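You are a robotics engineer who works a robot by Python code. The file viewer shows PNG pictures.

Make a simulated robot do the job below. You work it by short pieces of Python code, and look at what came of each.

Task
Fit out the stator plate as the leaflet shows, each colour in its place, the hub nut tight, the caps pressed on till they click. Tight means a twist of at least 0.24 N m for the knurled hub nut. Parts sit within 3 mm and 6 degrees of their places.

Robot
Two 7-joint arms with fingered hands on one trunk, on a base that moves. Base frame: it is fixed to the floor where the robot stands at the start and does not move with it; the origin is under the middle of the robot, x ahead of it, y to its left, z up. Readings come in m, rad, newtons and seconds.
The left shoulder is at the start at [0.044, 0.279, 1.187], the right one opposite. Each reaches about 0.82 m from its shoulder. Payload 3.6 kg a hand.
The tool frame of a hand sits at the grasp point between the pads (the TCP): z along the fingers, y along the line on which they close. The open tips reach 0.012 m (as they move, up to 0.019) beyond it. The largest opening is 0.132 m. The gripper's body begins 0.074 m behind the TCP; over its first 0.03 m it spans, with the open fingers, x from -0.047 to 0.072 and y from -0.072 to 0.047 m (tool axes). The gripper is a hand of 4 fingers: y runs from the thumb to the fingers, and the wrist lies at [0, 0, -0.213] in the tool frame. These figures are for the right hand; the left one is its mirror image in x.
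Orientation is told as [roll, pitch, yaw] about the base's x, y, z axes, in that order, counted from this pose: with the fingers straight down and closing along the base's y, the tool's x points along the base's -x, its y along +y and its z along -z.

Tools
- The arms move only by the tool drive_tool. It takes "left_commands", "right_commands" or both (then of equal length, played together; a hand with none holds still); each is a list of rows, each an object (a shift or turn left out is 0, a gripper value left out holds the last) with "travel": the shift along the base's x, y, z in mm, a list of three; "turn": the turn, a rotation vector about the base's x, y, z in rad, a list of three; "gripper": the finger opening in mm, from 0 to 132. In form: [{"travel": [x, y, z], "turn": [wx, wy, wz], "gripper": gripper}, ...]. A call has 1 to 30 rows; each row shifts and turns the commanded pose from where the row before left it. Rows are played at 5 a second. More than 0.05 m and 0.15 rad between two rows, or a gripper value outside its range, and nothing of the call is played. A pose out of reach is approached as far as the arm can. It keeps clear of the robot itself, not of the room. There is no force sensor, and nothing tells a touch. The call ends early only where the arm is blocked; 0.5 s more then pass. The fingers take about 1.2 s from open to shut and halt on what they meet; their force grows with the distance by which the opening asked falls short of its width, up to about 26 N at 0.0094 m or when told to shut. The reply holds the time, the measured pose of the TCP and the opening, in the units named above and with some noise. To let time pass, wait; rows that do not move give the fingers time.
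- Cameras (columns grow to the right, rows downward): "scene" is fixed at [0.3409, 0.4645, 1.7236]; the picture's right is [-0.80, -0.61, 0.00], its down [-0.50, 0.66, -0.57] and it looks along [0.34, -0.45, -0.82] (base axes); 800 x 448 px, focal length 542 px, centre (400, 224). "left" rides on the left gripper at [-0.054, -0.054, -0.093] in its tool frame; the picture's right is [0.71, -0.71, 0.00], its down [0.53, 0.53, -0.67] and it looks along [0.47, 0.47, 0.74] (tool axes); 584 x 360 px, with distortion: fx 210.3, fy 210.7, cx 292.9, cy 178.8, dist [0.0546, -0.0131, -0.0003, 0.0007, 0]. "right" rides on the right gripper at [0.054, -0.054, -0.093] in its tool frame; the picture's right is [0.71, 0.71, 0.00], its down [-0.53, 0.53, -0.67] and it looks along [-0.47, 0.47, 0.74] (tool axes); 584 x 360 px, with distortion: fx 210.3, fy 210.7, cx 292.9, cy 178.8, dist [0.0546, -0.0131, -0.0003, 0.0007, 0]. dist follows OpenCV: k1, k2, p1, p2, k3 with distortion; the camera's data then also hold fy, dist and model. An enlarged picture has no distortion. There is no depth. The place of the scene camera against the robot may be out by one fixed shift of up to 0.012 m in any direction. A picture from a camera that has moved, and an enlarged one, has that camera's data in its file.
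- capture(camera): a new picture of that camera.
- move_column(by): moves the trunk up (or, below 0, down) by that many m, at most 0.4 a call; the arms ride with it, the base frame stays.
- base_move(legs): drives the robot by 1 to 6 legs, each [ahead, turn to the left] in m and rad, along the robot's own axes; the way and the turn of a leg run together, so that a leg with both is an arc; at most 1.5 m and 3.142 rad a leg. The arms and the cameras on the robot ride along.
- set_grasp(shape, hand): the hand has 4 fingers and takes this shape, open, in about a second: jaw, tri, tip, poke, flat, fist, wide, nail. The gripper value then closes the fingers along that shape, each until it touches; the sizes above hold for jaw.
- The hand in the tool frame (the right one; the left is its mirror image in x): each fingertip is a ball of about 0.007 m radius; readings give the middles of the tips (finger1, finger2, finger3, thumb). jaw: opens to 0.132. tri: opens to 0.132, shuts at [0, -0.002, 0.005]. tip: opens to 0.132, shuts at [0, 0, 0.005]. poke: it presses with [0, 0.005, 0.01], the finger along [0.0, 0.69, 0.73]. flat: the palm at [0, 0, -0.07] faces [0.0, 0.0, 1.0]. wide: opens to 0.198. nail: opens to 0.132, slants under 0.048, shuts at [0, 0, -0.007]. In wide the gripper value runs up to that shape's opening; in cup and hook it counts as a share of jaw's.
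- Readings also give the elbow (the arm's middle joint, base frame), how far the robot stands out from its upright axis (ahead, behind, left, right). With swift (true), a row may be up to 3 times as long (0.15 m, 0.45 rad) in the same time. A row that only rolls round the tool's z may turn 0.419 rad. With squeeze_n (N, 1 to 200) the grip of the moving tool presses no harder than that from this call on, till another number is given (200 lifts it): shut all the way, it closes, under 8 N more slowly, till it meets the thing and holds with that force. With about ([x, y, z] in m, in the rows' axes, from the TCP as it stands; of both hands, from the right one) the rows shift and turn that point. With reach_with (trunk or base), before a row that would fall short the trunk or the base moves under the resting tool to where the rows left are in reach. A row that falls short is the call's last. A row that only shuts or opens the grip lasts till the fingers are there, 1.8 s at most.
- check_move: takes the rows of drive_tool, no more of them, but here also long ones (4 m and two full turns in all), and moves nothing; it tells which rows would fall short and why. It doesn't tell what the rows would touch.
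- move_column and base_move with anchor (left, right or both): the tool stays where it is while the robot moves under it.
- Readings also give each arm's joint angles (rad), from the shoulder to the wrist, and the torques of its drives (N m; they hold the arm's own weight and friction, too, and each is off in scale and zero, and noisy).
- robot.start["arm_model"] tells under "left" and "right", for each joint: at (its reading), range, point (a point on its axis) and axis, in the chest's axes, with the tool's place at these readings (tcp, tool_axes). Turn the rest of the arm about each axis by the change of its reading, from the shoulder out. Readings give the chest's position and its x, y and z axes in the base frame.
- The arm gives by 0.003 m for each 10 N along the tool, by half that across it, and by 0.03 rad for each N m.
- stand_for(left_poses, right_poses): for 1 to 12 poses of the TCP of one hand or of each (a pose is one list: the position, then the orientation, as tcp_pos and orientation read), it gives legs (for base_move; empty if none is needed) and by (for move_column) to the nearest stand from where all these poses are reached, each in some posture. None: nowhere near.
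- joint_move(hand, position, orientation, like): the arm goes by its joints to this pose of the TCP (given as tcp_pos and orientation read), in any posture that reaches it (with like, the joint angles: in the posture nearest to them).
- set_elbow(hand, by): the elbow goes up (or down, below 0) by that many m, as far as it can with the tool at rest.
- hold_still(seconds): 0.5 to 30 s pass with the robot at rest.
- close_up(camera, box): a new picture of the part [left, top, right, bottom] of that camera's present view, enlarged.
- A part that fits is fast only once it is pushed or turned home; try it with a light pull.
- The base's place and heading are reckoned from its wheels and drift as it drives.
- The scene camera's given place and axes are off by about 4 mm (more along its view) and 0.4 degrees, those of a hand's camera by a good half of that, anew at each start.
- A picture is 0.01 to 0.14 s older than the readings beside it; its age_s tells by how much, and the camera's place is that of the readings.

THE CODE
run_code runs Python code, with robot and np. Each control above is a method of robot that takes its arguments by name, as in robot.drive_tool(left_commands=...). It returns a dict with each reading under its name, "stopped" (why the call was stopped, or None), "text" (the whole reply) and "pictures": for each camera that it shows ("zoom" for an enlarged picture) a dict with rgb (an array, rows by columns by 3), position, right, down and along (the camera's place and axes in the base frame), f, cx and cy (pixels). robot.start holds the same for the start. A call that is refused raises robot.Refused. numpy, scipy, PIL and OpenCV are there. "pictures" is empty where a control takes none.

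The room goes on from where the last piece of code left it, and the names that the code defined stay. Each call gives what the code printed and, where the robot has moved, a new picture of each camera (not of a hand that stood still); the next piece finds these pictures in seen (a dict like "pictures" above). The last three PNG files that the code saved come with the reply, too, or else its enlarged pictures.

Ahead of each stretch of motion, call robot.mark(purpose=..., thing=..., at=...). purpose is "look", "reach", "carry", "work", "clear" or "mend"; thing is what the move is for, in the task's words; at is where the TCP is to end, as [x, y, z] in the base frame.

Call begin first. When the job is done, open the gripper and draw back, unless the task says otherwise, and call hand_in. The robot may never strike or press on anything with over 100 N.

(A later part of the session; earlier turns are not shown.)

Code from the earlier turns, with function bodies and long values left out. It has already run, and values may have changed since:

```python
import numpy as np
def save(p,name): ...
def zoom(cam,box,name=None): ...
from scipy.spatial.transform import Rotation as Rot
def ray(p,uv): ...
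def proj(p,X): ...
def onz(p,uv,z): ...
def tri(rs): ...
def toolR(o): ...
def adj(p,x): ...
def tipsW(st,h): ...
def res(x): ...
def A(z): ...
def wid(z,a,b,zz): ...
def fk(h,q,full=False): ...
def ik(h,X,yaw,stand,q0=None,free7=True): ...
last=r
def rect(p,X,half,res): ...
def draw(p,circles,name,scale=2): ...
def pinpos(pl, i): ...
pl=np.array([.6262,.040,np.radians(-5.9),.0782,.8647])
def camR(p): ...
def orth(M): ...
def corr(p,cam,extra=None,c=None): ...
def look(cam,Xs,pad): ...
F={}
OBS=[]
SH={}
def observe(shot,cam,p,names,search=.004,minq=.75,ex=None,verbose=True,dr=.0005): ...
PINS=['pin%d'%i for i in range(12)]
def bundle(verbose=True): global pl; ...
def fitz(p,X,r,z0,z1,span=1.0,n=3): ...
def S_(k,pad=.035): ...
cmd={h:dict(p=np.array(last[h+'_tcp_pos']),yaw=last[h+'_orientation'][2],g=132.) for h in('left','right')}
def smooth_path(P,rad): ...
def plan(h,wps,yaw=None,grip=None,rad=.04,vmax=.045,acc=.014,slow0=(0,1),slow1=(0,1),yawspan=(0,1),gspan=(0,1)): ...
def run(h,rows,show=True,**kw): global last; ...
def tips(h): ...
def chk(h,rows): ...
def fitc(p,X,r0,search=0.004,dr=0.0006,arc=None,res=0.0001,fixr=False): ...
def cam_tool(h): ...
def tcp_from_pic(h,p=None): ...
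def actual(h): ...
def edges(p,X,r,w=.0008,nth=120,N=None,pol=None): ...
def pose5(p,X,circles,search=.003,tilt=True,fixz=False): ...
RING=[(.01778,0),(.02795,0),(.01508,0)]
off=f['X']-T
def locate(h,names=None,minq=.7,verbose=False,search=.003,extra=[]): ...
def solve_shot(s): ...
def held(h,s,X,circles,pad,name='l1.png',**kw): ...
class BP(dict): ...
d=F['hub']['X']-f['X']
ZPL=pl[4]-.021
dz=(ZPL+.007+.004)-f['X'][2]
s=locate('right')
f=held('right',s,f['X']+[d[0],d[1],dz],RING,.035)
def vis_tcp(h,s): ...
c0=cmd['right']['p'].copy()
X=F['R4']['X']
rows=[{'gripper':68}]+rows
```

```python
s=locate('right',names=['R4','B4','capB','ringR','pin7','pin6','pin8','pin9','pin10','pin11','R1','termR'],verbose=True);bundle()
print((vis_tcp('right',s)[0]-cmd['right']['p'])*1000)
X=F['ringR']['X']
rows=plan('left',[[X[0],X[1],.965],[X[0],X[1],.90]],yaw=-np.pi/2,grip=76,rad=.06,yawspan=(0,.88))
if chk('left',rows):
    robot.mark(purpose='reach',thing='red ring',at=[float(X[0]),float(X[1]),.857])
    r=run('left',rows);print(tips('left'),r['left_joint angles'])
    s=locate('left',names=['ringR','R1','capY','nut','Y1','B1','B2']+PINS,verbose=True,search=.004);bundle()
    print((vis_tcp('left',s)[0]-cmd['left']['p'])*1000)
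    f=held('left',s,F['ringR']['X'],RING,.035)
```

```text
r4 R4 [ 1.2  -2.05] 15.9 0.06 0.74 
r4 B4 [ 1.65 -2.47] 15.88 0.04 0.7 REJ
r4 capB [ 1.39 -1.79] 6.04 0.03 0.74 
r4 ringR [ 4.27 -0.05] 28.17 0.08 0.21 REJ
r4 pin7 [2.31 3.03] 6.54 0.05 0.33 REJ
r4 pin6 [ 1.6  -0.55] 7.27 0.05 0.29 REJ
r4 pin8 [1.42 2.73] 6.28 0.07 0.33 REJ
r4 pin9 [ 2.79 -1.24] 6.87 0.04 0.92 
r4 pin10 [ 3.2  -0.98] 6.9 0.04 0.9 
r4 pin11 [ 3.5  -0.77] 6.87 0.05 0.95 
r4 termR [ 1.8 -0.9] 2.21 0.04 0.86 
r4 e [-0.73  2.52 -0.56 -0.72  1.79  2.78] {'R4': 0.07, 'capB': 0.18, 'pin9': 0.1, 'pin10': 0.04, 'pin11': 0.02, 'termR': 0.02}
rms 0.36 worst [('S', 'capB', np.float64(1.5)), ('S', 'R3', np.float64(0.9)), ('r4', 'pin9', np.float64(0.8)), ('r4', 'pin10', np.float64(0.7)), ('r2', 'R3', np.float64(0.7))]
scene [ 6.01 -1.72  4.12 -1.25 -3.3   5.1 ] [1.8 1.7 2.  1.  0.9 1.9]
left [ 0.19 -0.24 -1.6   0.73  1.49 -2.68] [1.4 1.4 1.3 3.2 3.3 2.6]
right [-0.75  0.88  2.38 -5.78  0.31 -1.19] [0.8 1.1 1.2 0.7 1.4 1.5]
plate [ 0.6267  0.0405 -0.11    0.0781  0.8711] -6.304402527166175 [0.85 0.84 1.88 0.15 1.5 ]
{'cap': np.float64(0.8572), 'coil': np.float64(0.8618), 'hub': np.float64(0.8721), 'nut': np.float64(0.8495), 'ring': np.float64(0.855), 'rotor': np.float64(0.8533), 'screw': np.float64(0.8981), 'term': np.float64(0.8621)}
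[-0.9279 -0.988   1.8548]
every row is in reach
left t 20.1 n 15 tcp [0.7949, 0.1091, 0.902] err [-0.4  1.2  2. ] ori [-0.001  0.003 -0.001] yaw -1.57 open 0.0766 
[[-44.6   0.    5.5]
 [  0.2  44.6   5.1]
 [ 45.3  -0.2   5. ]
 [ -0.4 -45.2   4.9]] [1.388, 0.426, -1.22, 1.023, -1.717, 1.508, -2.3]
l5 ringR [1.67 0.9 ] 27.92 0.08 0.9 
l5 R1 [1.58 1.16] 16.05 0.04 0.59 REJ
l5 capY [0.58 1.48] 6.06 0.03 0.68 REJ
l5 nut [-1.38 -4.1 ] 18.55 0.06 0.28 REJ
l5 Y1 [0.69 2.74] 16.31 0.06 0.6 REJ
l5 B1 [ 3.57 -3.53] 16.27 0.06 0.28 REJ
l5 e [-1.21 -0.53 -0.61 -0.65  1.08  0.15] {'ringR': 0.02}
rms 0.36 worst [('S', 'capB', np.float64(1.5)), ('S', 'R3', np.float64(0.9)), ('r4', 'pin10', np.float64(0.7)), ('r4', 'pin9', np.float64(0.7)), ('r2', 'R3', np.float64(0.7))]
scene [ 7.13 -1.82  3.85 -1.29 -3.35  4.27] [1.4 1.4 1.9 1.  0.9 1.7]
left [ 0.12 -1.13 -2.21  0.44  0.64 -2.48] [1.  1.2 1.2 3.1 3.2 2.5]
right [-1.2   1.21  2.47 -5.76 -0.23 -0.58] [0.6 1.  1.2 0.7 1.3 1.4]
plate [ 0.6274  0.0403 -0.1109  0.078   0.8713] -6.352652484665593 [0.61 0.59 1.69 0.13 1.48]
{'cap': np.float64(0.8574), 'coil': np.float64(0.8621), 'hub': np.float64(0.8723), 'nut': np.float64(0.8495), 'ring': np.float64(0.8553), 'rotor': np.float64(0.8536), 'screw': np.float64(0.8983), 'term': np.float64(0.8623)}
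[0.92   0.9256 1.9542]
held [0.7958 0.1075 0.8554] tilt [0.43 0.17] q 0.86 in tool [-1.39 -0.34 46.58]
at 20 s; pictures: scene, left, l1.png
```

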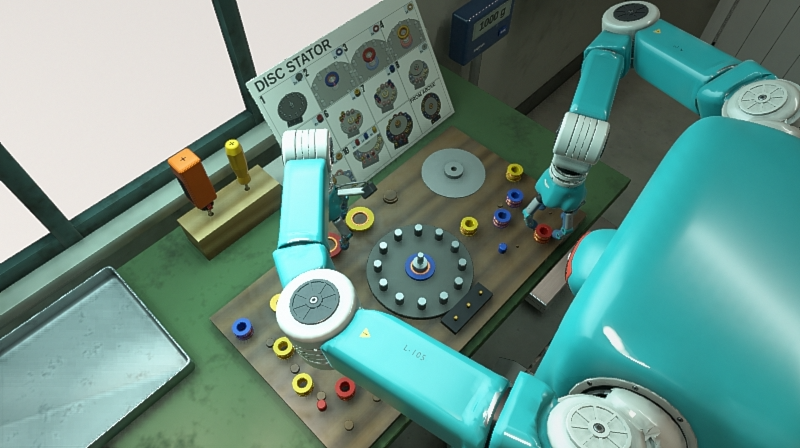

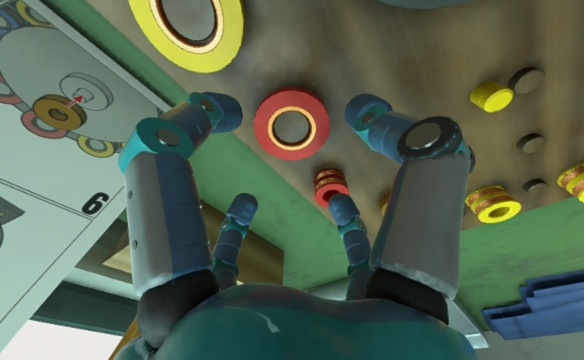

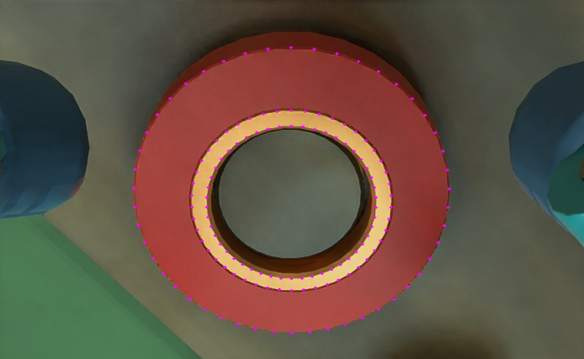

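```python
def drop_obs(k):
    F[k]['moved']=True
h='left';Rt=toolR([0,0,cmd[h]['yaw']]);d=Rt@(f['tool']-[0,0,.002])
r=run(h,plan(h,[cmd[h]['p']+d],vmax=.018,acc=.009)+[{'gripper':0}],squeeze_n=10);print(tips(h))
f=held(h,None,F['ringR']['X'],RING,.035)
if 0.044<last[h+'_opening']<0.058 and f['q']>.6 and np.abs(f['tilt']).max()<2:
    H=F['hub']['X'];off=Rt@f['tool'];c0=cmd[h]['p'].copy();bias=-np.array([.0007,.0007,.0018])
    tg=np.array([H[0],H[1],H[2]+.007+.007])-off+bias
    rows=plan(h,[[c0[0],c0[1],.928],[tg[0],tg[1],.928],tg],rad=[(.045,.05),(.04,.02)],slow0=(.01,.007),slow1=(.02,.012))
    if chk(h,rows):
        robot.mark(purpose='carry',thing='red ring',at=[float(H[0]),float(H[1]),.866])
        r=run(h,rows)
        s=locate(h,extra=['termR','R3']);bundle();print((vis_tcp(h,s)[0]-cmd[h]['p'])*1000)
        f=held(h,s,actual(h)+off,RING,.035);print('to hub',(F['hub']['X']-f['X'])*1000)
```

```text
left t 23.0 n 5 tcp [0.7946, 0.1075, 0.8565] err [-0.3  1.   1.1] ori [-0.001  0.003 -0.001] yaw -1.57 open 0.0514 
[[-32.    0.3   5. ]
 [  0.3  33.1   5.3]
 [ 31.5   0.4   5. ]
 [  0.1 -31.4   5. ]]
held [0.796  0.1083 0.8558] tilt [0.44 0.13] q 0.8 in tool [-0.01  0.39  1.09]
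every row is in reach
left t 25.6 n 11 tcp [0.6268, 0.0412, 0.8874] err [0.5 1.6 1.8] ori [-0.001  0.003 -0.001] yaw -1.57 open 0.0514 
l6 e [ 0.77 -1.36 -0.16  0.18 -1.07 -0.62] {'pin1': 0.02, 'pin6': 0.02, 'pin9': 0.01, 'screw': 0.02, 'R3': 0.01}
rms 0.35 worst [('S', 'capB', np.float64(1.5)), ('S', 'R3', np.float64(1.0)), ('r4', 'pin9', np.float64(0.7)), ('r4', 'pin10', np.float64(0.7)), ('R1', 'pin6', np.float64(0.7))]
scene [ 7.34 -0.93  4.3  -1.31 -3.37  3.42] [1.3 1.3 1.9 1.  0.9 1.5]
left [-0.42 -1.25 -2.25 -0.72 -0.05 -1.85] [0.6 1.  1.1 1.4 1.7 1.6]
right [-0.94  1.4   2.58 -5.75 -0.77  0.04] [0.5 1.  1.1 0.7 1.2 1.3]
plate [ 0.6274  0.0407 -0.1117  0.0781  0.8713] -6.400699030359873 [0.51 0.5  1.49 0.12 1.43]
{'cap': np.float64(0.8574), 'coil': np.float64(0.862), 'hub': np.float64(0.8723), 'nut': np.float64(0.8495), 'ring': np.float64(0.8552), 'rotor': np.float64(0.8535), 'screw': np.float64(0.8983), 'term': np.float64(0.8623)}
[0.8391 1.8935 2.031 ]
held [0.628  0.0411 0.8865] tilt [0.41 0.16] q 0.83 in tool [-0.45  0.9   1.12]
to hub [ -0.616   -0.3594 -14.247 ]
at 26 s; pictures: scene, left, l1.png
```

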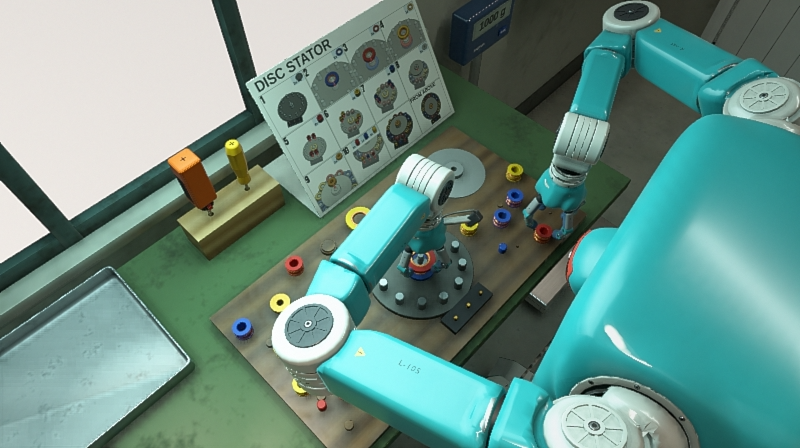

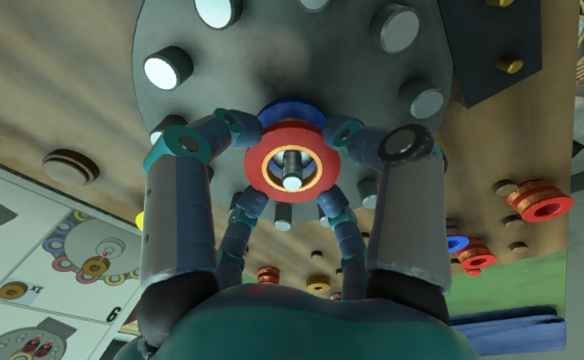

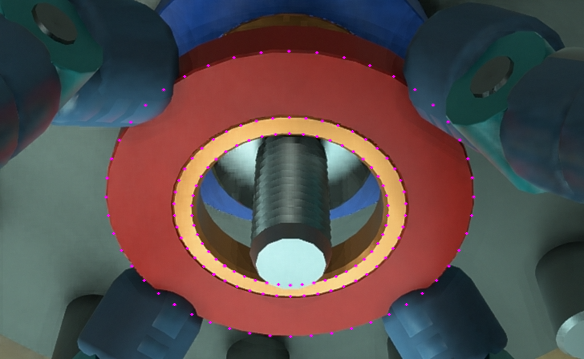

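```python
def lower(h,f,target,ztop,circles,pad,vmax=.007,first=.004):
    d=target-f['X'];c0=cmd[h]['p'].copy();dz=ztop-f['X'][2]
    run(h,plan(h,[c0+[d[0],d[1],-first],c0+[d[0],d[1],dz]],rad=first/2,vmax=vmax,acc=.004))
    s=locate(h);g=held(h,s,f['X']+[d[0],d[1],dz],circles,pad,name='l2.png')
    e=(g['X']-[target[0],target[1],ztop])*1000;print('off seat',e.round(2));return g,e
ZPL=pl[4]-.021
g,e=lower(h,f,F['hub']['X'],ZPL+.014+.001,RING,.035)
if np.abs(e).max()<1.3:
    c0=cmd[h]['p'].copy();X=F['ringY']['X'];cmd[h]['g']=76
    tg=np.array([X[0],X[1],X[2]+.002])-[.0008,.0012,.002]
    rows=[{'gripper':76}]+plan(h,[[c0[0],c0[1],.932],[tg[0],tg[1],.932],tg],rad=[(.03,.05),(.05,.045)],slow0=(.012,.012),slow1=(.02,.012))
    if chk(h,rows):
        robot.mark(purpose='clear',thing='red ring',at=[float(c0[0]),float(c0[1]),.92])
        robot.mark(purpose='reach',thing='yellow ring',at=tg.tolist())
        run(h,rows)
        f=held(h,None,X,RING,.035)
```

```text
left t 27.1 n 5 tcp [0.6258, 0.0397, 0.866] err [0.1 0.4 1.7] ori [-0.001  0.003 -0.001] yaw -1.57 open 0.0514 
l7 e [-0.49  0.14  0.51 -1.18  0.11 -0.44] {'pin1': 0.03, 'pin5': 0.02, 'pin6': 0.03, 'pin9': 0.03, 'screw': 0.04}
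held [0.6273 0.0405 0.8646] tilt [0.47 0.32] q 0.58 in tool [-0.42  0.92  1.09]
off seat [-0.1  -0.22 -0.64]
every row is in reach
left t 30.6 n 11 tcp [0.7865, 0.0231, 0.8551] err [ 0.3  0.7 -0.1] ori [-0.001  0.003 -0.001] yaw -1.57 open 0.0752 
held [0.7868 0.0222 0.8542] tilt [0.3  0.08] q 0.89 in tool [-0.19  0.44  0.66]
at 31 s; pictures: scene, left, l2.png, l1.png
```

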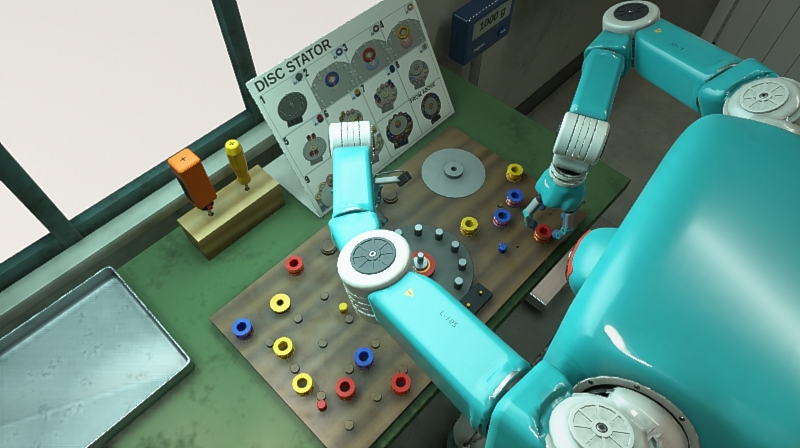

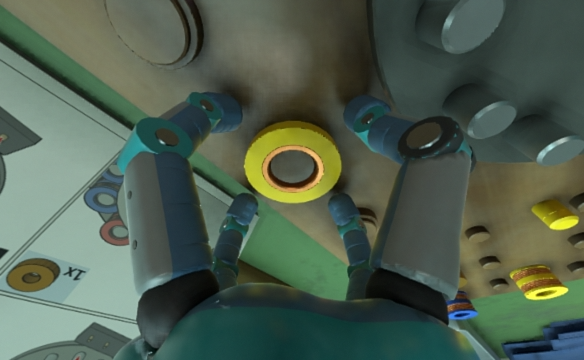

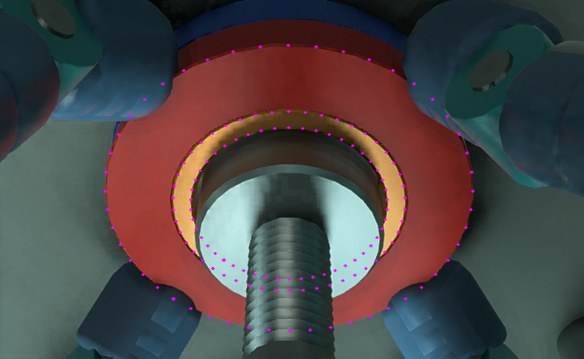

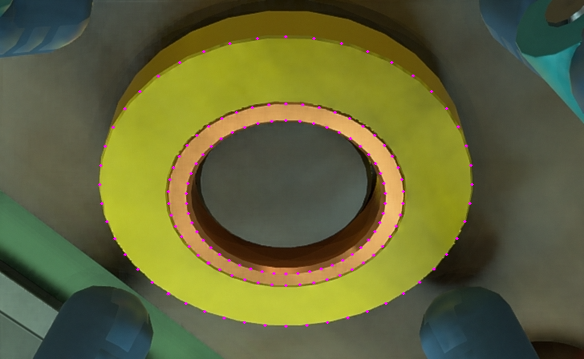

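```python
r=run(h,[{'gripper':0}],squeeze_n=10);print(tips(h))
f=held(h,None,F['ringY']['X'],RING,.035)
assert 0.044<last[h+'_opening']<0.058 and f['q']>.6 and np.abs(f['tilt']).max()<2
H=F['hub']['X'];off=Rt@f['tool'];c0=cmd[h]['p'].copy();bias=-np.array([.0008,.0016,.002])
tg=np.array([H[0],H[1],H[2]+.007+.007])-off+bias
rows=plan(h,[[c0[0],c0[1],.928],[tg[0],tg[1],.928],tg],rad=[(.045,.05),(.04,.02)],slow0=(.01,.007),slow1=(.02,.012))
assert chk(h,rows)
robot.mark(purpose='carry',thing='yellow ring',at=[float(H[0]),float(H[1]),.873])
r=run(h,rows)
s=locate(h);print((vis_tcp(h,s)[0]-cmd[h]['p'])*1000)
f=held(h,s,actual(h)+off,RING,.035);dd=(F['hub']['X']-f['X'])*1000;print('to hub',dd)
assert f['q']>.6 and np.abs(dd[:2]).max()<3 and dd[2]<-12
g,e=lower(h,f,F['hub']['X'],ZPL+.021+.001,RING,.035)
q=corr(look('right',F['R4']['X'],.02),'right',SH['r4']['e']);save(q,'l1.png')
for r0,dz in [(.016,0),(.009,0),(.0083,-.0007)]: print(fitc(q,F['R4']['X']+[0,0,dz],r0,search=.001,dr=.0004))
print(fitz(q,F['R4']['X'],.016,.835,.865,n=6))
```

```text
left t 32.1 n 1 tcp [0.7867, 0.0233, 0.8554] err [0.5 0.9 0.2] ori [-0.001  0.003 -0.001] yaw -1.57 open 0.0516 
[[-32.1   0.5   4.8]
 [  0.4  31.7   5.2]
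 [ 32.6   0.3   5. ]
 [  0.1 -31.1   4.8]]
held [0.7873 0.0225 0.8545] tilt [0.35 0.22] q 0.82 in tool [-0.05  0.6   0.64]
every row is in reach
left t 34.8 n 11 tcp [0.6269, 0.0391, 0.8857] err [ 0.9 -0.1  0.8] ori [-0.001  0.003 -0.001] yaw -1.57 open 0.0516 
l8 e [-0.31 -0.02 -1.07 -1.34 -0.06 -0.61] {'pin1': 0.02, 'pin5': 0.05, 'pin6': 0.03, 'pin9': 0.01, 'screw': 0.04}
[1.0346 0.8161 1.2699]
held [0.6277 0.0398 0.8854] tilt [0.58 0.54] q 0.8 in tool [-0.21  0.64  0.79]
to hub [ -0.2786   0.9415 -13.1197]
left t 35.7 n 3 tcp [0.6265, 0.0412, 0.8727] err [0.8 1.1 0.9] ori [-0.001  0.003 -0.001] yaw -1.57 open 0.0516 
l9 e [-0.75  0.41  0.54 -0.91  0.72 -0.22] {'pin1': 0.03, 'pin5': 0.03, 'pin6': 0.04, 'pin9': 0.02, 'screw': 0.03}
held [0.6273 0.0413 0.873 ] tilt [0.55 0.64] q 0.73 in tool [-0.32  0.71  0.68]
off seat [-0.12  0.58  0.78]
{'X': array([ 0.4834, -0.1646,  0.862 ]), 'r': np.float64(0.01575816881886327), 'rms': np.float64(5.6945838410931716e-05), 'q': np.float64(0.7395833333333334)}
{'X': array([ 0.4834, -0.1643,  0.862 ]), 'r': np.float64(0.008782726244528557), 'rms': np.float64(4.2897641051828495e-05), 'q': np.float64(0.5520833333333334)}
{'X': array([ 0.4832, -0.1645,  0.8613]), 'r': np.float64(0.008244711540650273), 'rms': np.float64(3.0399355207265756e-05), 'q': np.float64(0.9583333333333334)}
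[(np.float64(0.8455), np.float64(0.2)), (np.float64(0.858), np.float64(0.17)), (np.float64(0.8607), np.float64(0.16)), (np.float64(0.8613), np.float64(0.16)), (np.float64(0.8619), np.float64(0.16)), (np.float64(0.8623), np.float64(0.18))]
at 36 s; pictures: scene, left, l2.png, l1.png
```

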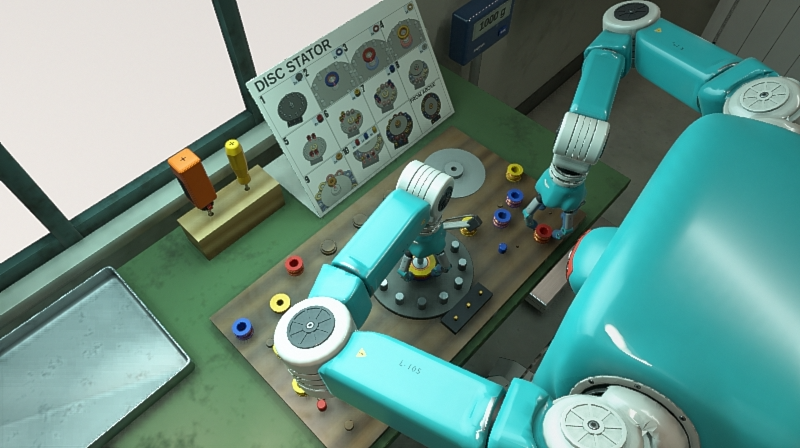

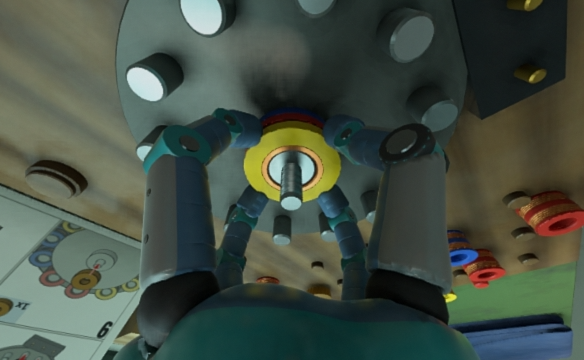

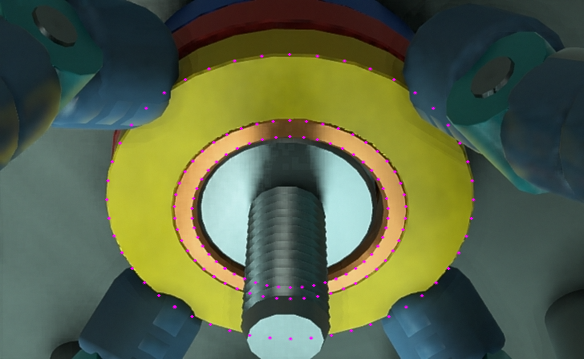

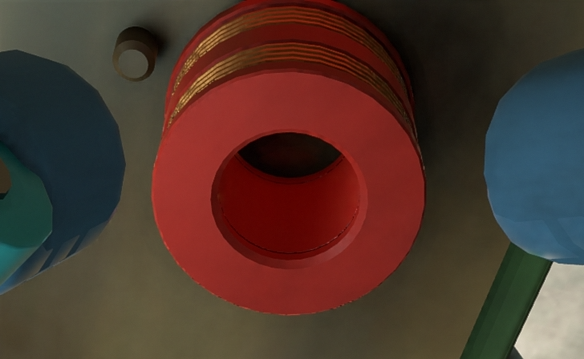

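```python
COIL=[(.0159,0),(.00905,0)]
BIAS={'left':np.array([.0009,.0012,.0013]),'right':np.array([0,0,.0016])}
def to_part(h,k,yaw,release,opening,ztool,zs=.93,thing=None,prev=None,hover=0,slowend=.022):
    c0=cmd[h]['p'].copy();X=F[k]['X'];rows=[]
    tg=np.array([X[0],X[1],X[2]+ztool+hover])-BIAS[h]
    if release: cmd[h]['g']=release;rows=[{'gripper':release}]
    wp=[[c0[0],c0[1],zs],[tg[0],tg[1],zs],tg]
    rows+=plan(h,wp,yaw=yaw,grip=opening if abs(opening-cmd[h]['g'])>3.2 else None,rad=[(.03,.05),(.05,.04)],slow0=(.012,.012),slow1=(slowend,.012),yawspan=(.2,.85),gspan=(.3,.75))
    assert chk(h,rows)
    robot.mark(purpose='reach',thing=thing,at=tg.tolist())
    return run(h,rows)
to_part('left','R1',np.radians(-60),68,48,-.001,zs=.935,thing='red coil')
f=held('left',None,F['R1']['X'],COIL,.022)
```

```text
every row is in reach
left t 39.5 n 13 tcp [0.8157, 0.1794, 0.8605] err [1.2 1.4 0.8] ori [ 0.001  0.004 -0.003] yaw -1.05 open 0.0475 
held [0.8153 0.1788 0.8622] tilt [-0.01  0.08] q 0.55 in tool [-1.76 -0.42 -0.95]
at 40 s; pictures: scene, left, l1.png
```

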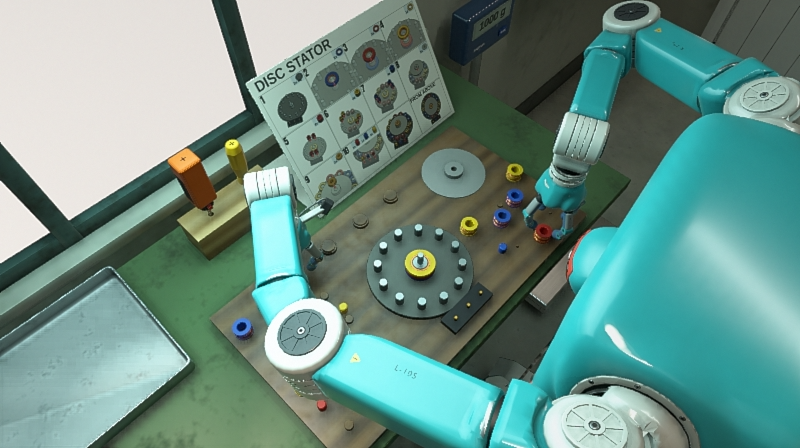

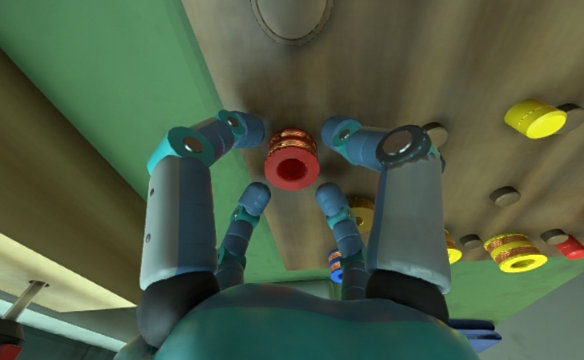

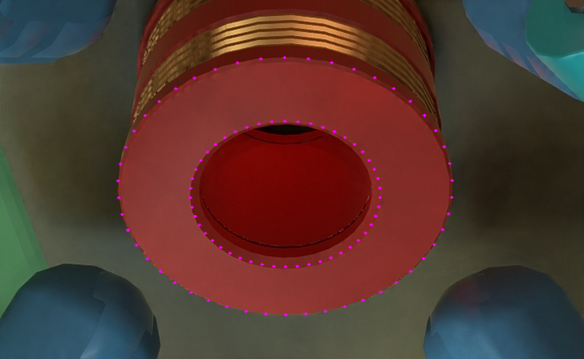

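```python
r=run(h,[{'gripper':0}],squeeze_n=8);print(tips(h))
p=look(h,F['R1']['X'],.02);q=corr(p,h)
f=pose5(q,F['R1']['X'],[(.01595,0)]);print(f)
for r0,dz in [(.016,0),(.0088,0),(.0083,-.0006)]: print(fitc(q,f['X']+[0,0,dz],r0,search=.0004,dr=.0002))
f=held(h,None,F['R1']['X'],[(.01595,0),(.00885,0)],.022)
```

```text
left t 40.8 n 1 tcp [0.8145, 0.1808, 0.8619] err [-0.   2.8  2.2] ori [ 0.     0.003 -0.001] yaw -1.05 open 0.0265 
[[-21.8  -0.4   4.6]
 [  0.2  20.5   6.6]
 [ 20.2  -0.5   5.4]
 [  0.  -20.4   4.9]]
{'X': array([0.8157, 0.1797, 0.8618]), 'N': array([-0.0051,  0.0038,  1.    ]), 'tilt': array([-0.29,  0.22]), 'q': np.float64(0.82)}
{'X': array([0.8157, 0.1797, 0.8618]), 'r': np.float64(0.015924393890565283), 'rms': np.float64(4.437479289774174e-05), 'q': np.float64(0.8020833333333334)}
{'X': array([0.8159, 0.18  , 0.8618]), 'r': np.float64(0.009032820557399908), 'rms': np.float64(4.94216989451096e-05), 'q': np.float64(0.7708333333333334)}
{'X': array([0.8157, 0.1798, 0.8612]), 'r': np.float64(0.008303786188657148), 'rms': np.float64(2.9022326477531303e-05), 'q': np.float64(0.9270833333333334)}
held [0.816  0.1801 0.8614] tilt [ 0.76 -0.09] q 0.6 in tool [-1.55  0.63  0.11]
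at 41 s; pictures: scene, left, l1.png
```

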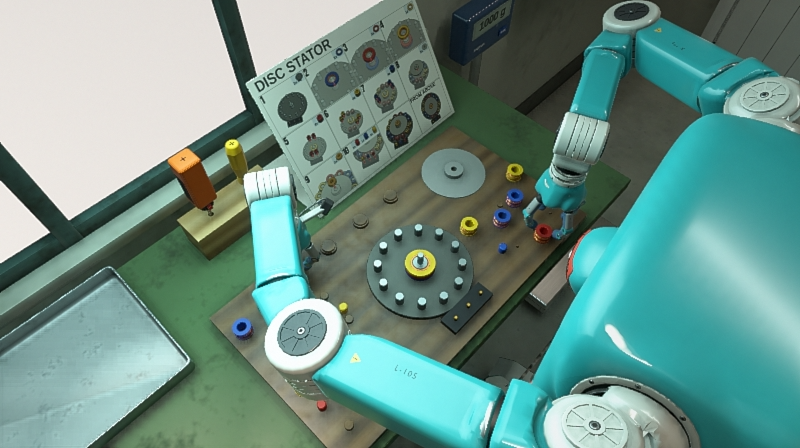

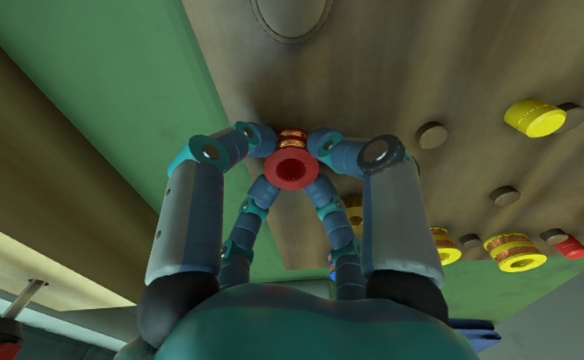

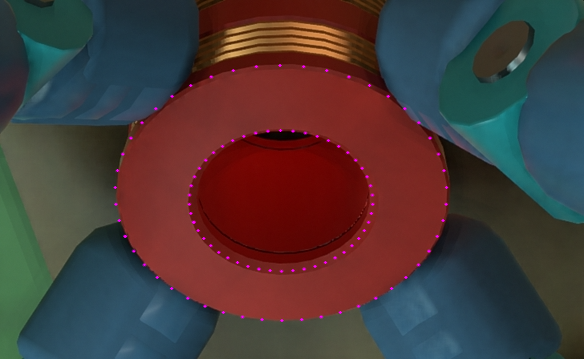

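```python
COIL=[(.01595,0),(.0083,.0007)]
USED={}
def free_feats(): return [k for k in PINS if k not in USED]+['screw']
def carry(h,f,X,ztop,yaw,zs,thing,zend,via=None):
    """carry the held part till its top is at ztop over X"""
    off=toolR([0,0,yaw])@f['tool'];c0=cmd[h]['p'].copy()
    tg=np.array([X[0],X[1],ztop])-off-BIAS[h]
    wp=[[c0[0],c0[1],zs]]+([] if via is None else [[via[0],via[1],zs]])+[[tg[0],tg[1],zs],tg]
    rad=[(zs-c0[2]-.012,.04)]+([] if via is None else [.08])+[(.05,max(.004,zs-tg[2]-.002))]
    rows=plan(h,wp,yaw=yaw,rad=rad,slow0=(.008,.008),slow1=(.012,.01),yawspan=(.12,.88))
    assert chk(h,rows)
    robot.mark(purpose='carry',thing=thing,at=[float(X[0]),float(X[1]),float(zend)])
    run(h,rows)
    return cmd[h]['p']+BIAS[h]+off
def hover_measure(h,Xg,k,circles=None,pad=.022,names=None):
    s=locate(h,names=free_feats() if names is None else names,minq=.65)
    n=len([o for o in OBS if o['s']==s])
    if n: print('vis-cmd',((vis_tcp(h,s)[0]-cmd[h]['p'])*1000).round(2))
    f=held(h,s,Xg,circles or COIL,pad);f['n']=n;f['s']=s
    print('to',k,((F[k]['X']-f['X'])*1000).round(2));return f
f=held(h,None,F['R1']['X'],COIL,.022)
Xg=carry(h,f,F['pin0']['X'],pl[4]+.021+.005,np.radians(-36.4),.915,'red coil',.872)
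f=hover_measure(h,Xg,'pin0')
```

```text
held [0.8157 0.1798 0.8619] tilt [-0.13  0.42] q 0.82 in tool [-1.63  0.24 -0.32]
every row is in reach
left t 43.0 n 9 tcp [0.702, 0.052, 0.8967] err [-0.2  0.   1.1] ori [-0.003  0.004 -0.001] yaw -0.64 open 0.0265 
l10 e [ 0.3  -0.62  0.85 -0.86 -0.65 -1.04] {'pin5': 0.03, 'pin6': 0.02, 'pin7': 0.03, 'pin10': 0.04, 'pin11': 0.02, 'screw': 0.03}
vis-cmd [-0.85  0.63  1.38]
held [0.7028 0.0519 0.8978] tilt [ 0.49 -0.42] q 0.72 in tool [-1.53  0.32 -0.77]
to pin0 [  1.78   0.45 -26.52]
at 43 s; pictures: scene, left, l1.png
```

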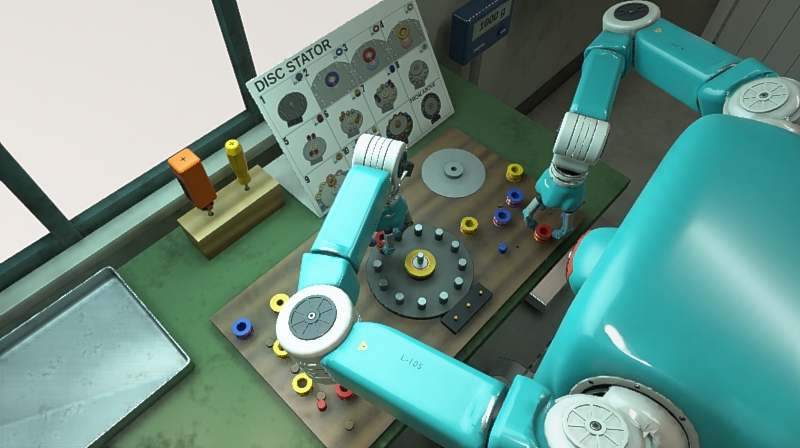

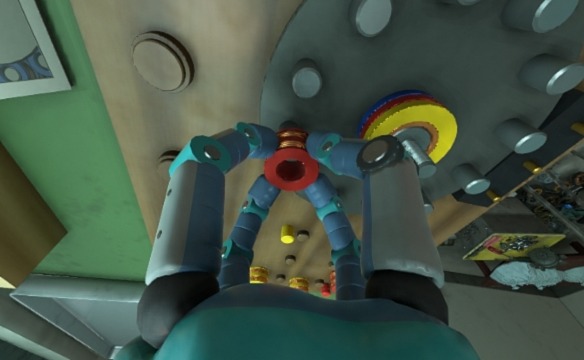

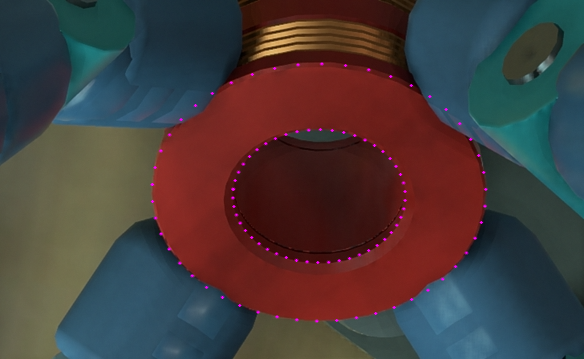

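```python
def lower(h,f,k,ztop,circles=None,pad=.022,vmax=.008,first=.003,names=None):
    circles=circles or COIL;target=F[k]['X']
    n=f['N'];d=target-f['X'];c0=cmd[h]['p'].copy();dz=ztop-f['X'][2]
    run(h,plan(h,[c0+[d[0],d[1],-first],c0+[d[0],d[1],dz]],rad=first/2,vmax=vmax,acc=.004))
    s=locate(h,names=free_feats() if names is None else names,minq=.65);g=held(h,s,f['X']+[d[0],d[1],dz],circles,pad,name='l2.png')
    e=(g['X']-[target[0],target[1],ztop])*1000;sl=(g['tool']-f['tool'])*1000;print('off seat',e.round(2),'slip',sl.round(2));return g,e,sl
g,e,sl=lower(h,f,'pin0',ZPL+.0225)
```

```text
left t 44.5 n 5 tcp [0.703, 0.0534, 0.8716] err [-1.  1.  1.] ori [-0.003  0.001 -0.001] yaw -0.64 open 0.0268 
l11 e [-0.65  0.58  0.88  0.43 -0.89  0.42] {'pin0': 0.02, 'pin1': 0.05, 'pin4': 0.02, 'pin5': 0.03, 'pin10': 0.01, 'screw': 0.02}
held [0.7048 0.0529 0.8736] tilt [0.52 0.  ] q 0.75 in tool [-1.62  0.13 -0.95]
off seat [0.21 0.5  0.87] slip [-0.09 -0.19 -0.18]
at 44 s; pictures: scene, left, l2.png
```

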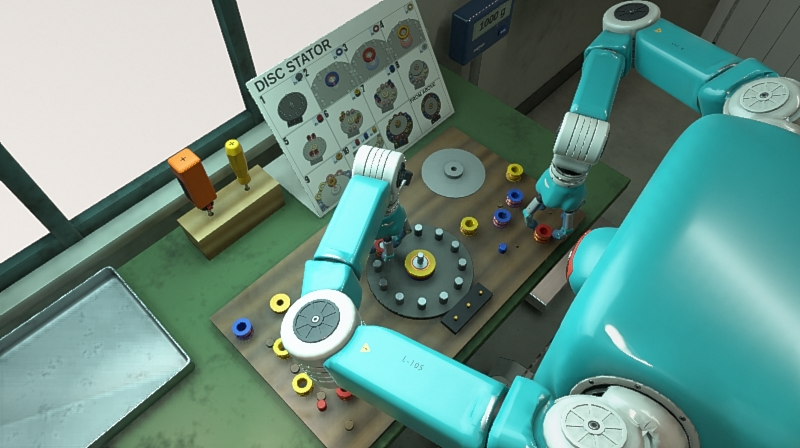

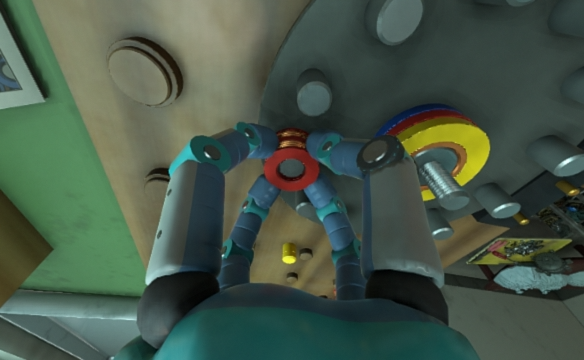

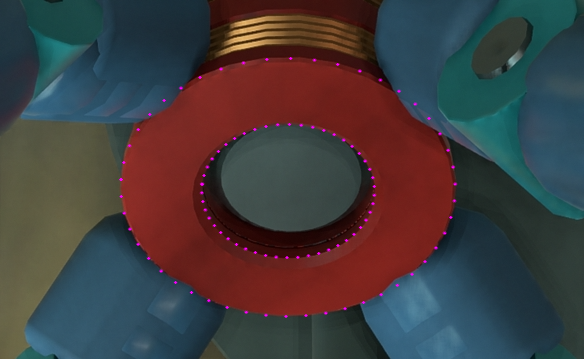

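```python
USED['pin0']='R1';GONE={'ringB','ringY','ringR','R1'}
def place_yaw(i,near):
    a=np.degrees(pl[2])+15+30*i+45
    a+=8*(('pin%d'%((i+1)%12)) in USED)-8*(('pin%d'%((i-1)%12)) in USED)
    return np.radians(a+90*np.round((near-a)/90))
def pick_yaw(k,y0,rr=.034):
    best=None
    for dy in np.radians(np.arange(-45,46,3)):
        a=y0+dy+np.arange(4)*np.pi/2;cl=1
        for r_ in(rr,rr+.012):
            T=F[k]['X'][:2]+r_*np.stack([np.cos(a),np.sin(a)],1)
            for j,v in F.items():
                if j==k or j in GONE or v['c'] in('term','hub','screw'):continue
                R_=.016 if v['c']=='pin' and j in USED else max(v['r'],.008)
                cl=min(cl,np.linalg.norm(T-v['X'][:2],axis=1).min()-R_-.01+(r_-rr)*.7)
        sc=min(cl,.012)-abs(dy)*.001
        if best is None or sc>best[0]:best=(sc,y0+dy,cl)
    print('pick yaw',k,np.degrees(best[1]).round(0),'clear',round(best[2]*1000,1),'place yaw',np.degrees(y0).round(0));return best[1]
NAME={'R':'red coil','Y':'yellow coil','B':'blue coil'}
def grip_coil(h,k):
    f=held(h,None,F[k]['X'],COIL,.022)
    assert f['q']>.45 and np.abs(f['tool'][:2]).max()<.004 and abs(f['tool'][2]+.001)<.003
    run(h,[{'gripper':0}],squeeze_n=8)
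    f=held(h,None,f['X'],COIL,.022)
    assert .022<last[h+'_opening']<.034 and f['q']>.45 and np.abs(f['tilt']).max()<3
    GONE.add(k);return f
def put_coil(h,k,i,f,yw,zs=.915,via=None,short=0):
    pk='pin%d'%i
    Xg=carry(h,f,F[pk]['X'],pl[4]+.022+.005,yw,zs,NAME[k[0]],.872,via=via)
    f=hover_measure(h,Xg,pk,names=PINS+['screw']);d=(F[pk]['X']-f['X'])*1000
    assert f['n']>=2 and f['q']>.45 and np.abs(d[:2]).max()<4.5 and -30<d[2]<-24 and np.abs(f['tilt']).max()<3
    g,e,sl=lower(h,f,pk,ZPL+.0222+short,names=PINS+['screw'])
    assert np.abs(e).max()<1.6 and np.abs(sl).max()<1.5
    USED[pk]=k
def do_coil(h,k,i,near,release=38,zs0=.92,zs=.915,via=None,short=0):
    yw=place_yaw(i,near);yp=pick_yaw(k,yw)
    to_part(h,k,yp,release,46,-.001,zs=zs0,thing=NAME[k[0]])
    f=grip_coil(h,k);put_coil(h,k,i,f,yw,zs,via,short)
do_coil('left','R2',11,-60,zs=.92,via=(.715,.11))
```

```text
pick yaw R2 -52.0 clear 6.8 place yaw -58.0
every row is in reach
left t 48.4 n 13 tcp [0.5899, 0.2984, 0.8601] err [1.1 3.  0.4] ori [-0.003  0.     0.005] yaw -0.91 open 0.0423 
held [0.5893 0.2967 0.8624] tilt [ 0.01 -0.52] q 0.82 in tool [-1.46 -0.09 -0.61]
left t 49.5 n 1 tcp [0.59, 0.2975, 0.8609] err [1.2 2.1 1.2] ori [-0.003  0.     0.005] yaw -0.91 open 0.0235 
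held [0.5905 0.2974 0.8619] tilt [-0.05  0.2 ] q 0.79 in tool [-0.67  1.41 -0.5 ]
every row is in reach
left t 52.5 n 13 tcp [0.6979, 0.0122, 0.8977] err [0.3 1.3 1.2] ori [-0.003  0.     0.004] yaw -1.02 open 0.0233 
l12 e [-0.84 -0.65 -0.42 -1.51 -0.02 -0.58] {'pin4': 0.03, 'pin5': 0.03, 'pin6': 0.01, 'pin7': 0.0, 'pin8': 0.01, 'pin9': 0.03}
vis-cmd [0.62 1.55 1.7 ]
held [0.7001 0.0129 0.8989] tilt [0.66 0.55] q 0.71 in tool [-0.53  1.76 -0.73]
to pin11 [  0.04  -0.66 -27.63]
left t 53.8 n 5 tcp [0.6976, 0.0116, 0.8707] err [-0.1  1.4  0.7] ori [-0.003 -0.001  0.003] yaw -1.02 open 0.0232 
l13 e [-0.77 -0.13  0.32 -0.8  -1.1  -1.36] {'pin0': 0.02, 'pin4': 0.04, 'pin5': 0.02, 'pin8': 0.02, 'pin9': 0.03, 'pin11': 0.01, 'screw': 0.02}
held [0.6998 0.0127 0.8724] tilt [0.36 0.35] q 0.69 in tool [-0.5   1.92 -0.64]
off seat [-0.27  0.51 -0.07] slip [0.03 0.16 0.09]
at 54 s; pictures: scene, left, l1.png, l2.png
```

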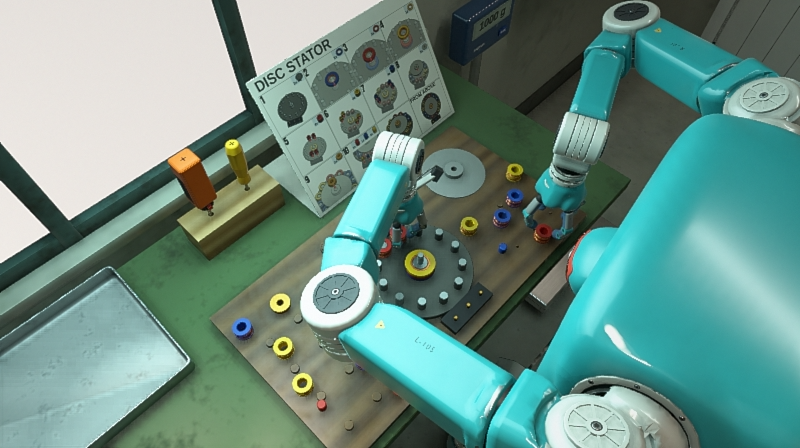

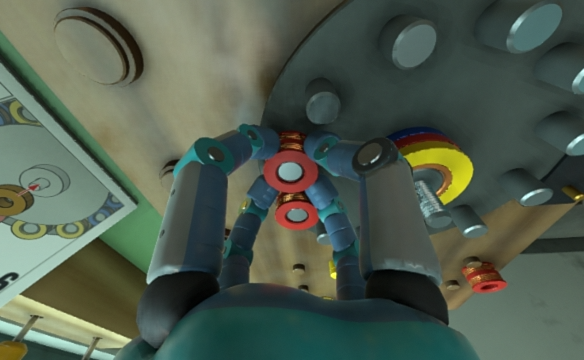

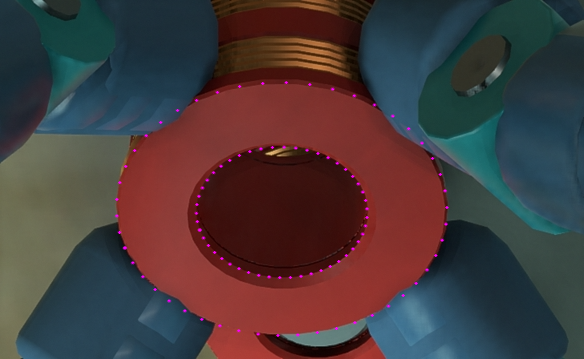

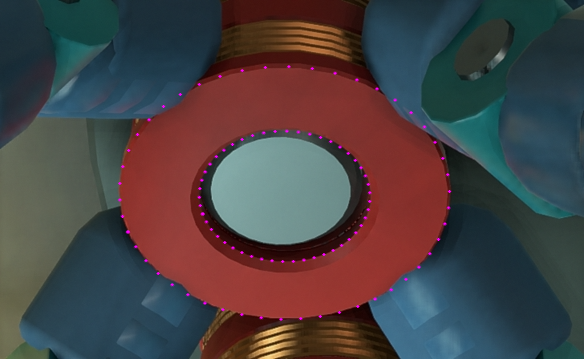

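```python
g=held('left','l13',F['pin0']['X']+[0,0,.001],COIL,.02,tilt=False);print((g['X']-F['pin0']['X'])*1000)
do_coil('left','R3',5,-66,zs0=.925,zs=.912)
```

```text
held [0.7048 0.0532 0.8718] tilt [0. 0.] q 0.7 in tool [31.31 27.43 -0.21]
[0.2266 0.8181 0.5569]
pick yaw R3 -66.0 clear 18.9 place yaw -66.0
every row is in reach
left t 57.6 n 14 tcp [0.5221, 0.2369, 0.8607] err [0.1 2.2 1. ] ori [-0.002  0.003 -0.   ] yaw -1.16 open 0.0451 
held [0.5234 0.2362 0.86  ] tilt [ 0.43 -0.45] q 0.76 in tool [-0.97  0.5   0.72]
left t 58.9 n 1 tcp [0.5221, 0.2372, 0.8604] err [0.1 2.5 0.7] ori [-0.002  0.003 -0.   ] yaw -1.16 open 0.025 
held [0.5229 0.2382 0.8602] tilt [-0.14 -0.1 ] q 0.77 in tool [0.76 0.74 0.14]
every row is in reach
left t 61.1 n 9 tcp [0.5549, 0.0677, 0.8987] err [1.4 0.7 1.6] ori [-0.002  0.005 -0.   ] yaw -1.16 open 0.0258 
l14 e [-0.29 -0.31 -0.7  -0.09 -0.36 -0.93] {'pin0': 0.02, 'pin1': 0.02, 'pin6': 0.01, 'pin7': 0.02, 'pin9': 0.01, 'pin10': 0.02, 'pin11': 0.01, 'screw': 0.03}
vis-cmd [0.42 1.57 2.06]
held [0.5541 0.0692 0.9001] tilt [ 0.46 -0.46] q 0.73 in tool [ 0.44  0.46 -0.95]
to pin5 [  0.61   0.05 -28.85]
left t 62.4 n 5 tcp [0.5543, 0.068, 0.8718] err [0.2 0.9 2.4] ori [-0.002  0.002 -0.   ] yaw -1.16 open 0.0258 
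l15 e [-0.12 -0.16  0.16 -2.12 -1.92 -0.32] {'pin0': 0.01, 'pin1': 0.02, 'pin4': 0.03, 'pin5': 0.02, 'pin7': 0.02, 'pin11': 0.05, 'screw': 0.05}
held [0.5548 0.07   0.8726] tilt [0.45 0.5 ] q 0.67 in tool [ 0.75  0.85 -0.58]
off seat [0.06 0.83 0.12] slip [0.31 0.39 0.37]
at 62 s; pictures: scene, left, l1.png, l2.png
```

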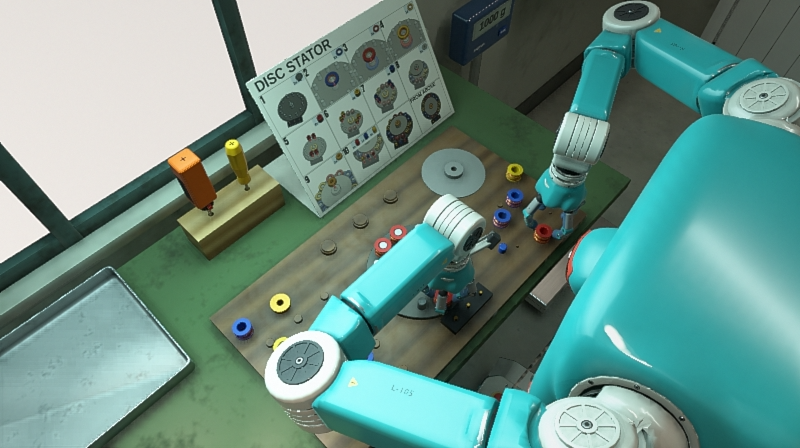

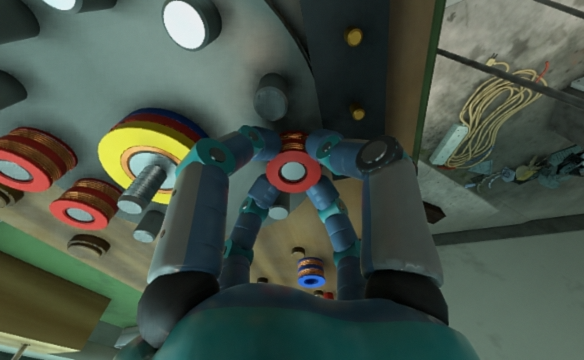

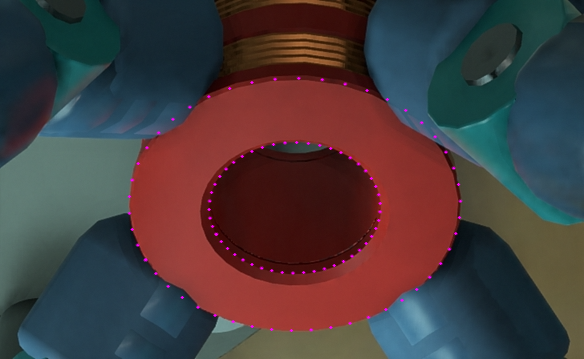

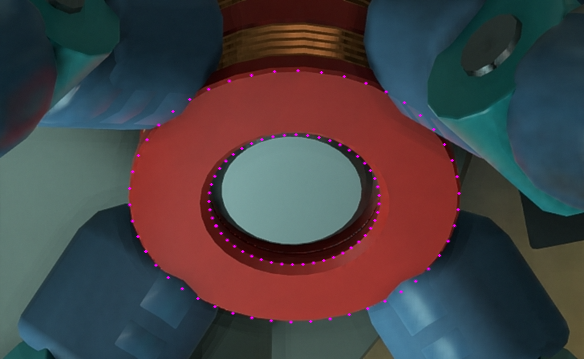

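```python
for k in['termR','termB']:
    observe('l15','left',look('left',F[k]['X'],.008),[k],search=.002,dr=.0002)
yw=place_yaw(1,-60);ypY1=pick_yaw('Y1',yw)
to_part('left','Y1',ypY1,38,46,-.001,zs=.92,thing='yellow coil',hover=.035,slowend=0)
h='right';k='R4'
f=held(h,None,F[k]['X'],COIL,.022)
d=toolR([0,0,cmd[h]['yaw']])@(f['tool']-[0,0,-.001]);print(d)
assert abs(d[2]+.04)<.004 and np.abs(d[:2]).max()<.005
robot.mark(purpose='reach',thing='red coil',at=(cmd[h]['p']+d).tolist())
run(h,plan(h,[cmd[h]['p']+d],vmax=.018,acc=.009))
f=grip_coil(h,k);yw=place_yaw(6,50);print(np.degrees(yw))
put_coil(h,k,6,f,yw,zs=.903)
```

```text
l15 termR [ 0.   -0.03] 2.19 0.01 1.0 
l15 termB [-0.01  0.02] 2.22 0.02 0.67 REJ
pick yaw Y1 -98.0 clear 12.5 place yaw -104.0
every row is in reach
left t 65.9 n 12 tcp [0.7174, 0.3091, 0.8946] err [ 0.9  2.5 -0.1] ori [0.001 0.003 0.003] yaw -1.72 open 0.0452 
held [ 0.4834 -0.1638  0.8609] tilt [0.54 0.49] q 0.78 in tool [-2.8  -1.47 40.83]
[ 0.0028  0.0014 -0.0418]
right t 67.0 n 4 tcp [0.4839, -0.1644, 0.8593] err [ 0.5 -0.1  1.1] ori [0.003 0.004 0.005] yaw 0.94 open 0.0486 
held [ 0.4832 -0.1636  0.8617] tilt [0.97 0.16] q 0.75 in tool [ 0.71  0.72 -1.66]
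right t 68.6 n 1 tcp [0.4838, -0.1647, 0.8592] err [ 0.4 -0.4  1. ] ori [0.003 0.004 0.005] yaw 0.94 open 0.028 
held [ 0.4837 -0.1635  0.8621] tilt [0.04 0.29] q 0.7 in tool [ 0.13  0.36 -2.24]
45.599300969640126
every row is in reach
right t 71.0 n 10 tcp [0.5507, 0.0299, 0.8962] err [0.1 1.  1.8] ori [-0.001  0.     0.006] yaw 0.8 open 0.0276 
r16 e [-0.57 -1.74 -0.6  -1.4   0.97 -1.28] {'pin0': 0.02, 'pin1': 0.02, 'pin7': 0.02, 'pin8': 0.01, 'pin10': 0.02, 'pin11': 0.01}
vis-cmd [-0.5   0.24  1.9 ]
held [0.5498 0.0289 0.8987] tilt [-0.4 -0.7] q 0.72 in tool [ 0.36  0.04 -2.4 ]
to pin6 [  0.43   0.14 -27.47]
right t 72.3 n 5 tcp [0.5518, 0.0291, 0.8709] err [0.8 0.1 2.8] ori [-0.001  0.     0.006] yaw 0.8 open 0.0274 
r17 e [-0.1   0.72  0.25 -0.11  0.23  0.93] {'pin0': 0.02, 'pin1': 0.01, 'pin5': 0.01, 'pin6': 0.01, 'pin8': 0.03, 'screw': 0.02}
held [0.5503 0.0284 0.873 ] tilt [-0.2  -0.11] q 0.84 in tool [ 0.4  -0.03 -2.84]
off seat [ 0.11 -0.61  0.58] slip [ 0.04 -0.07 -0.44]
at 72 s; pictures: scene, right, left, l1.png, l2.png
```

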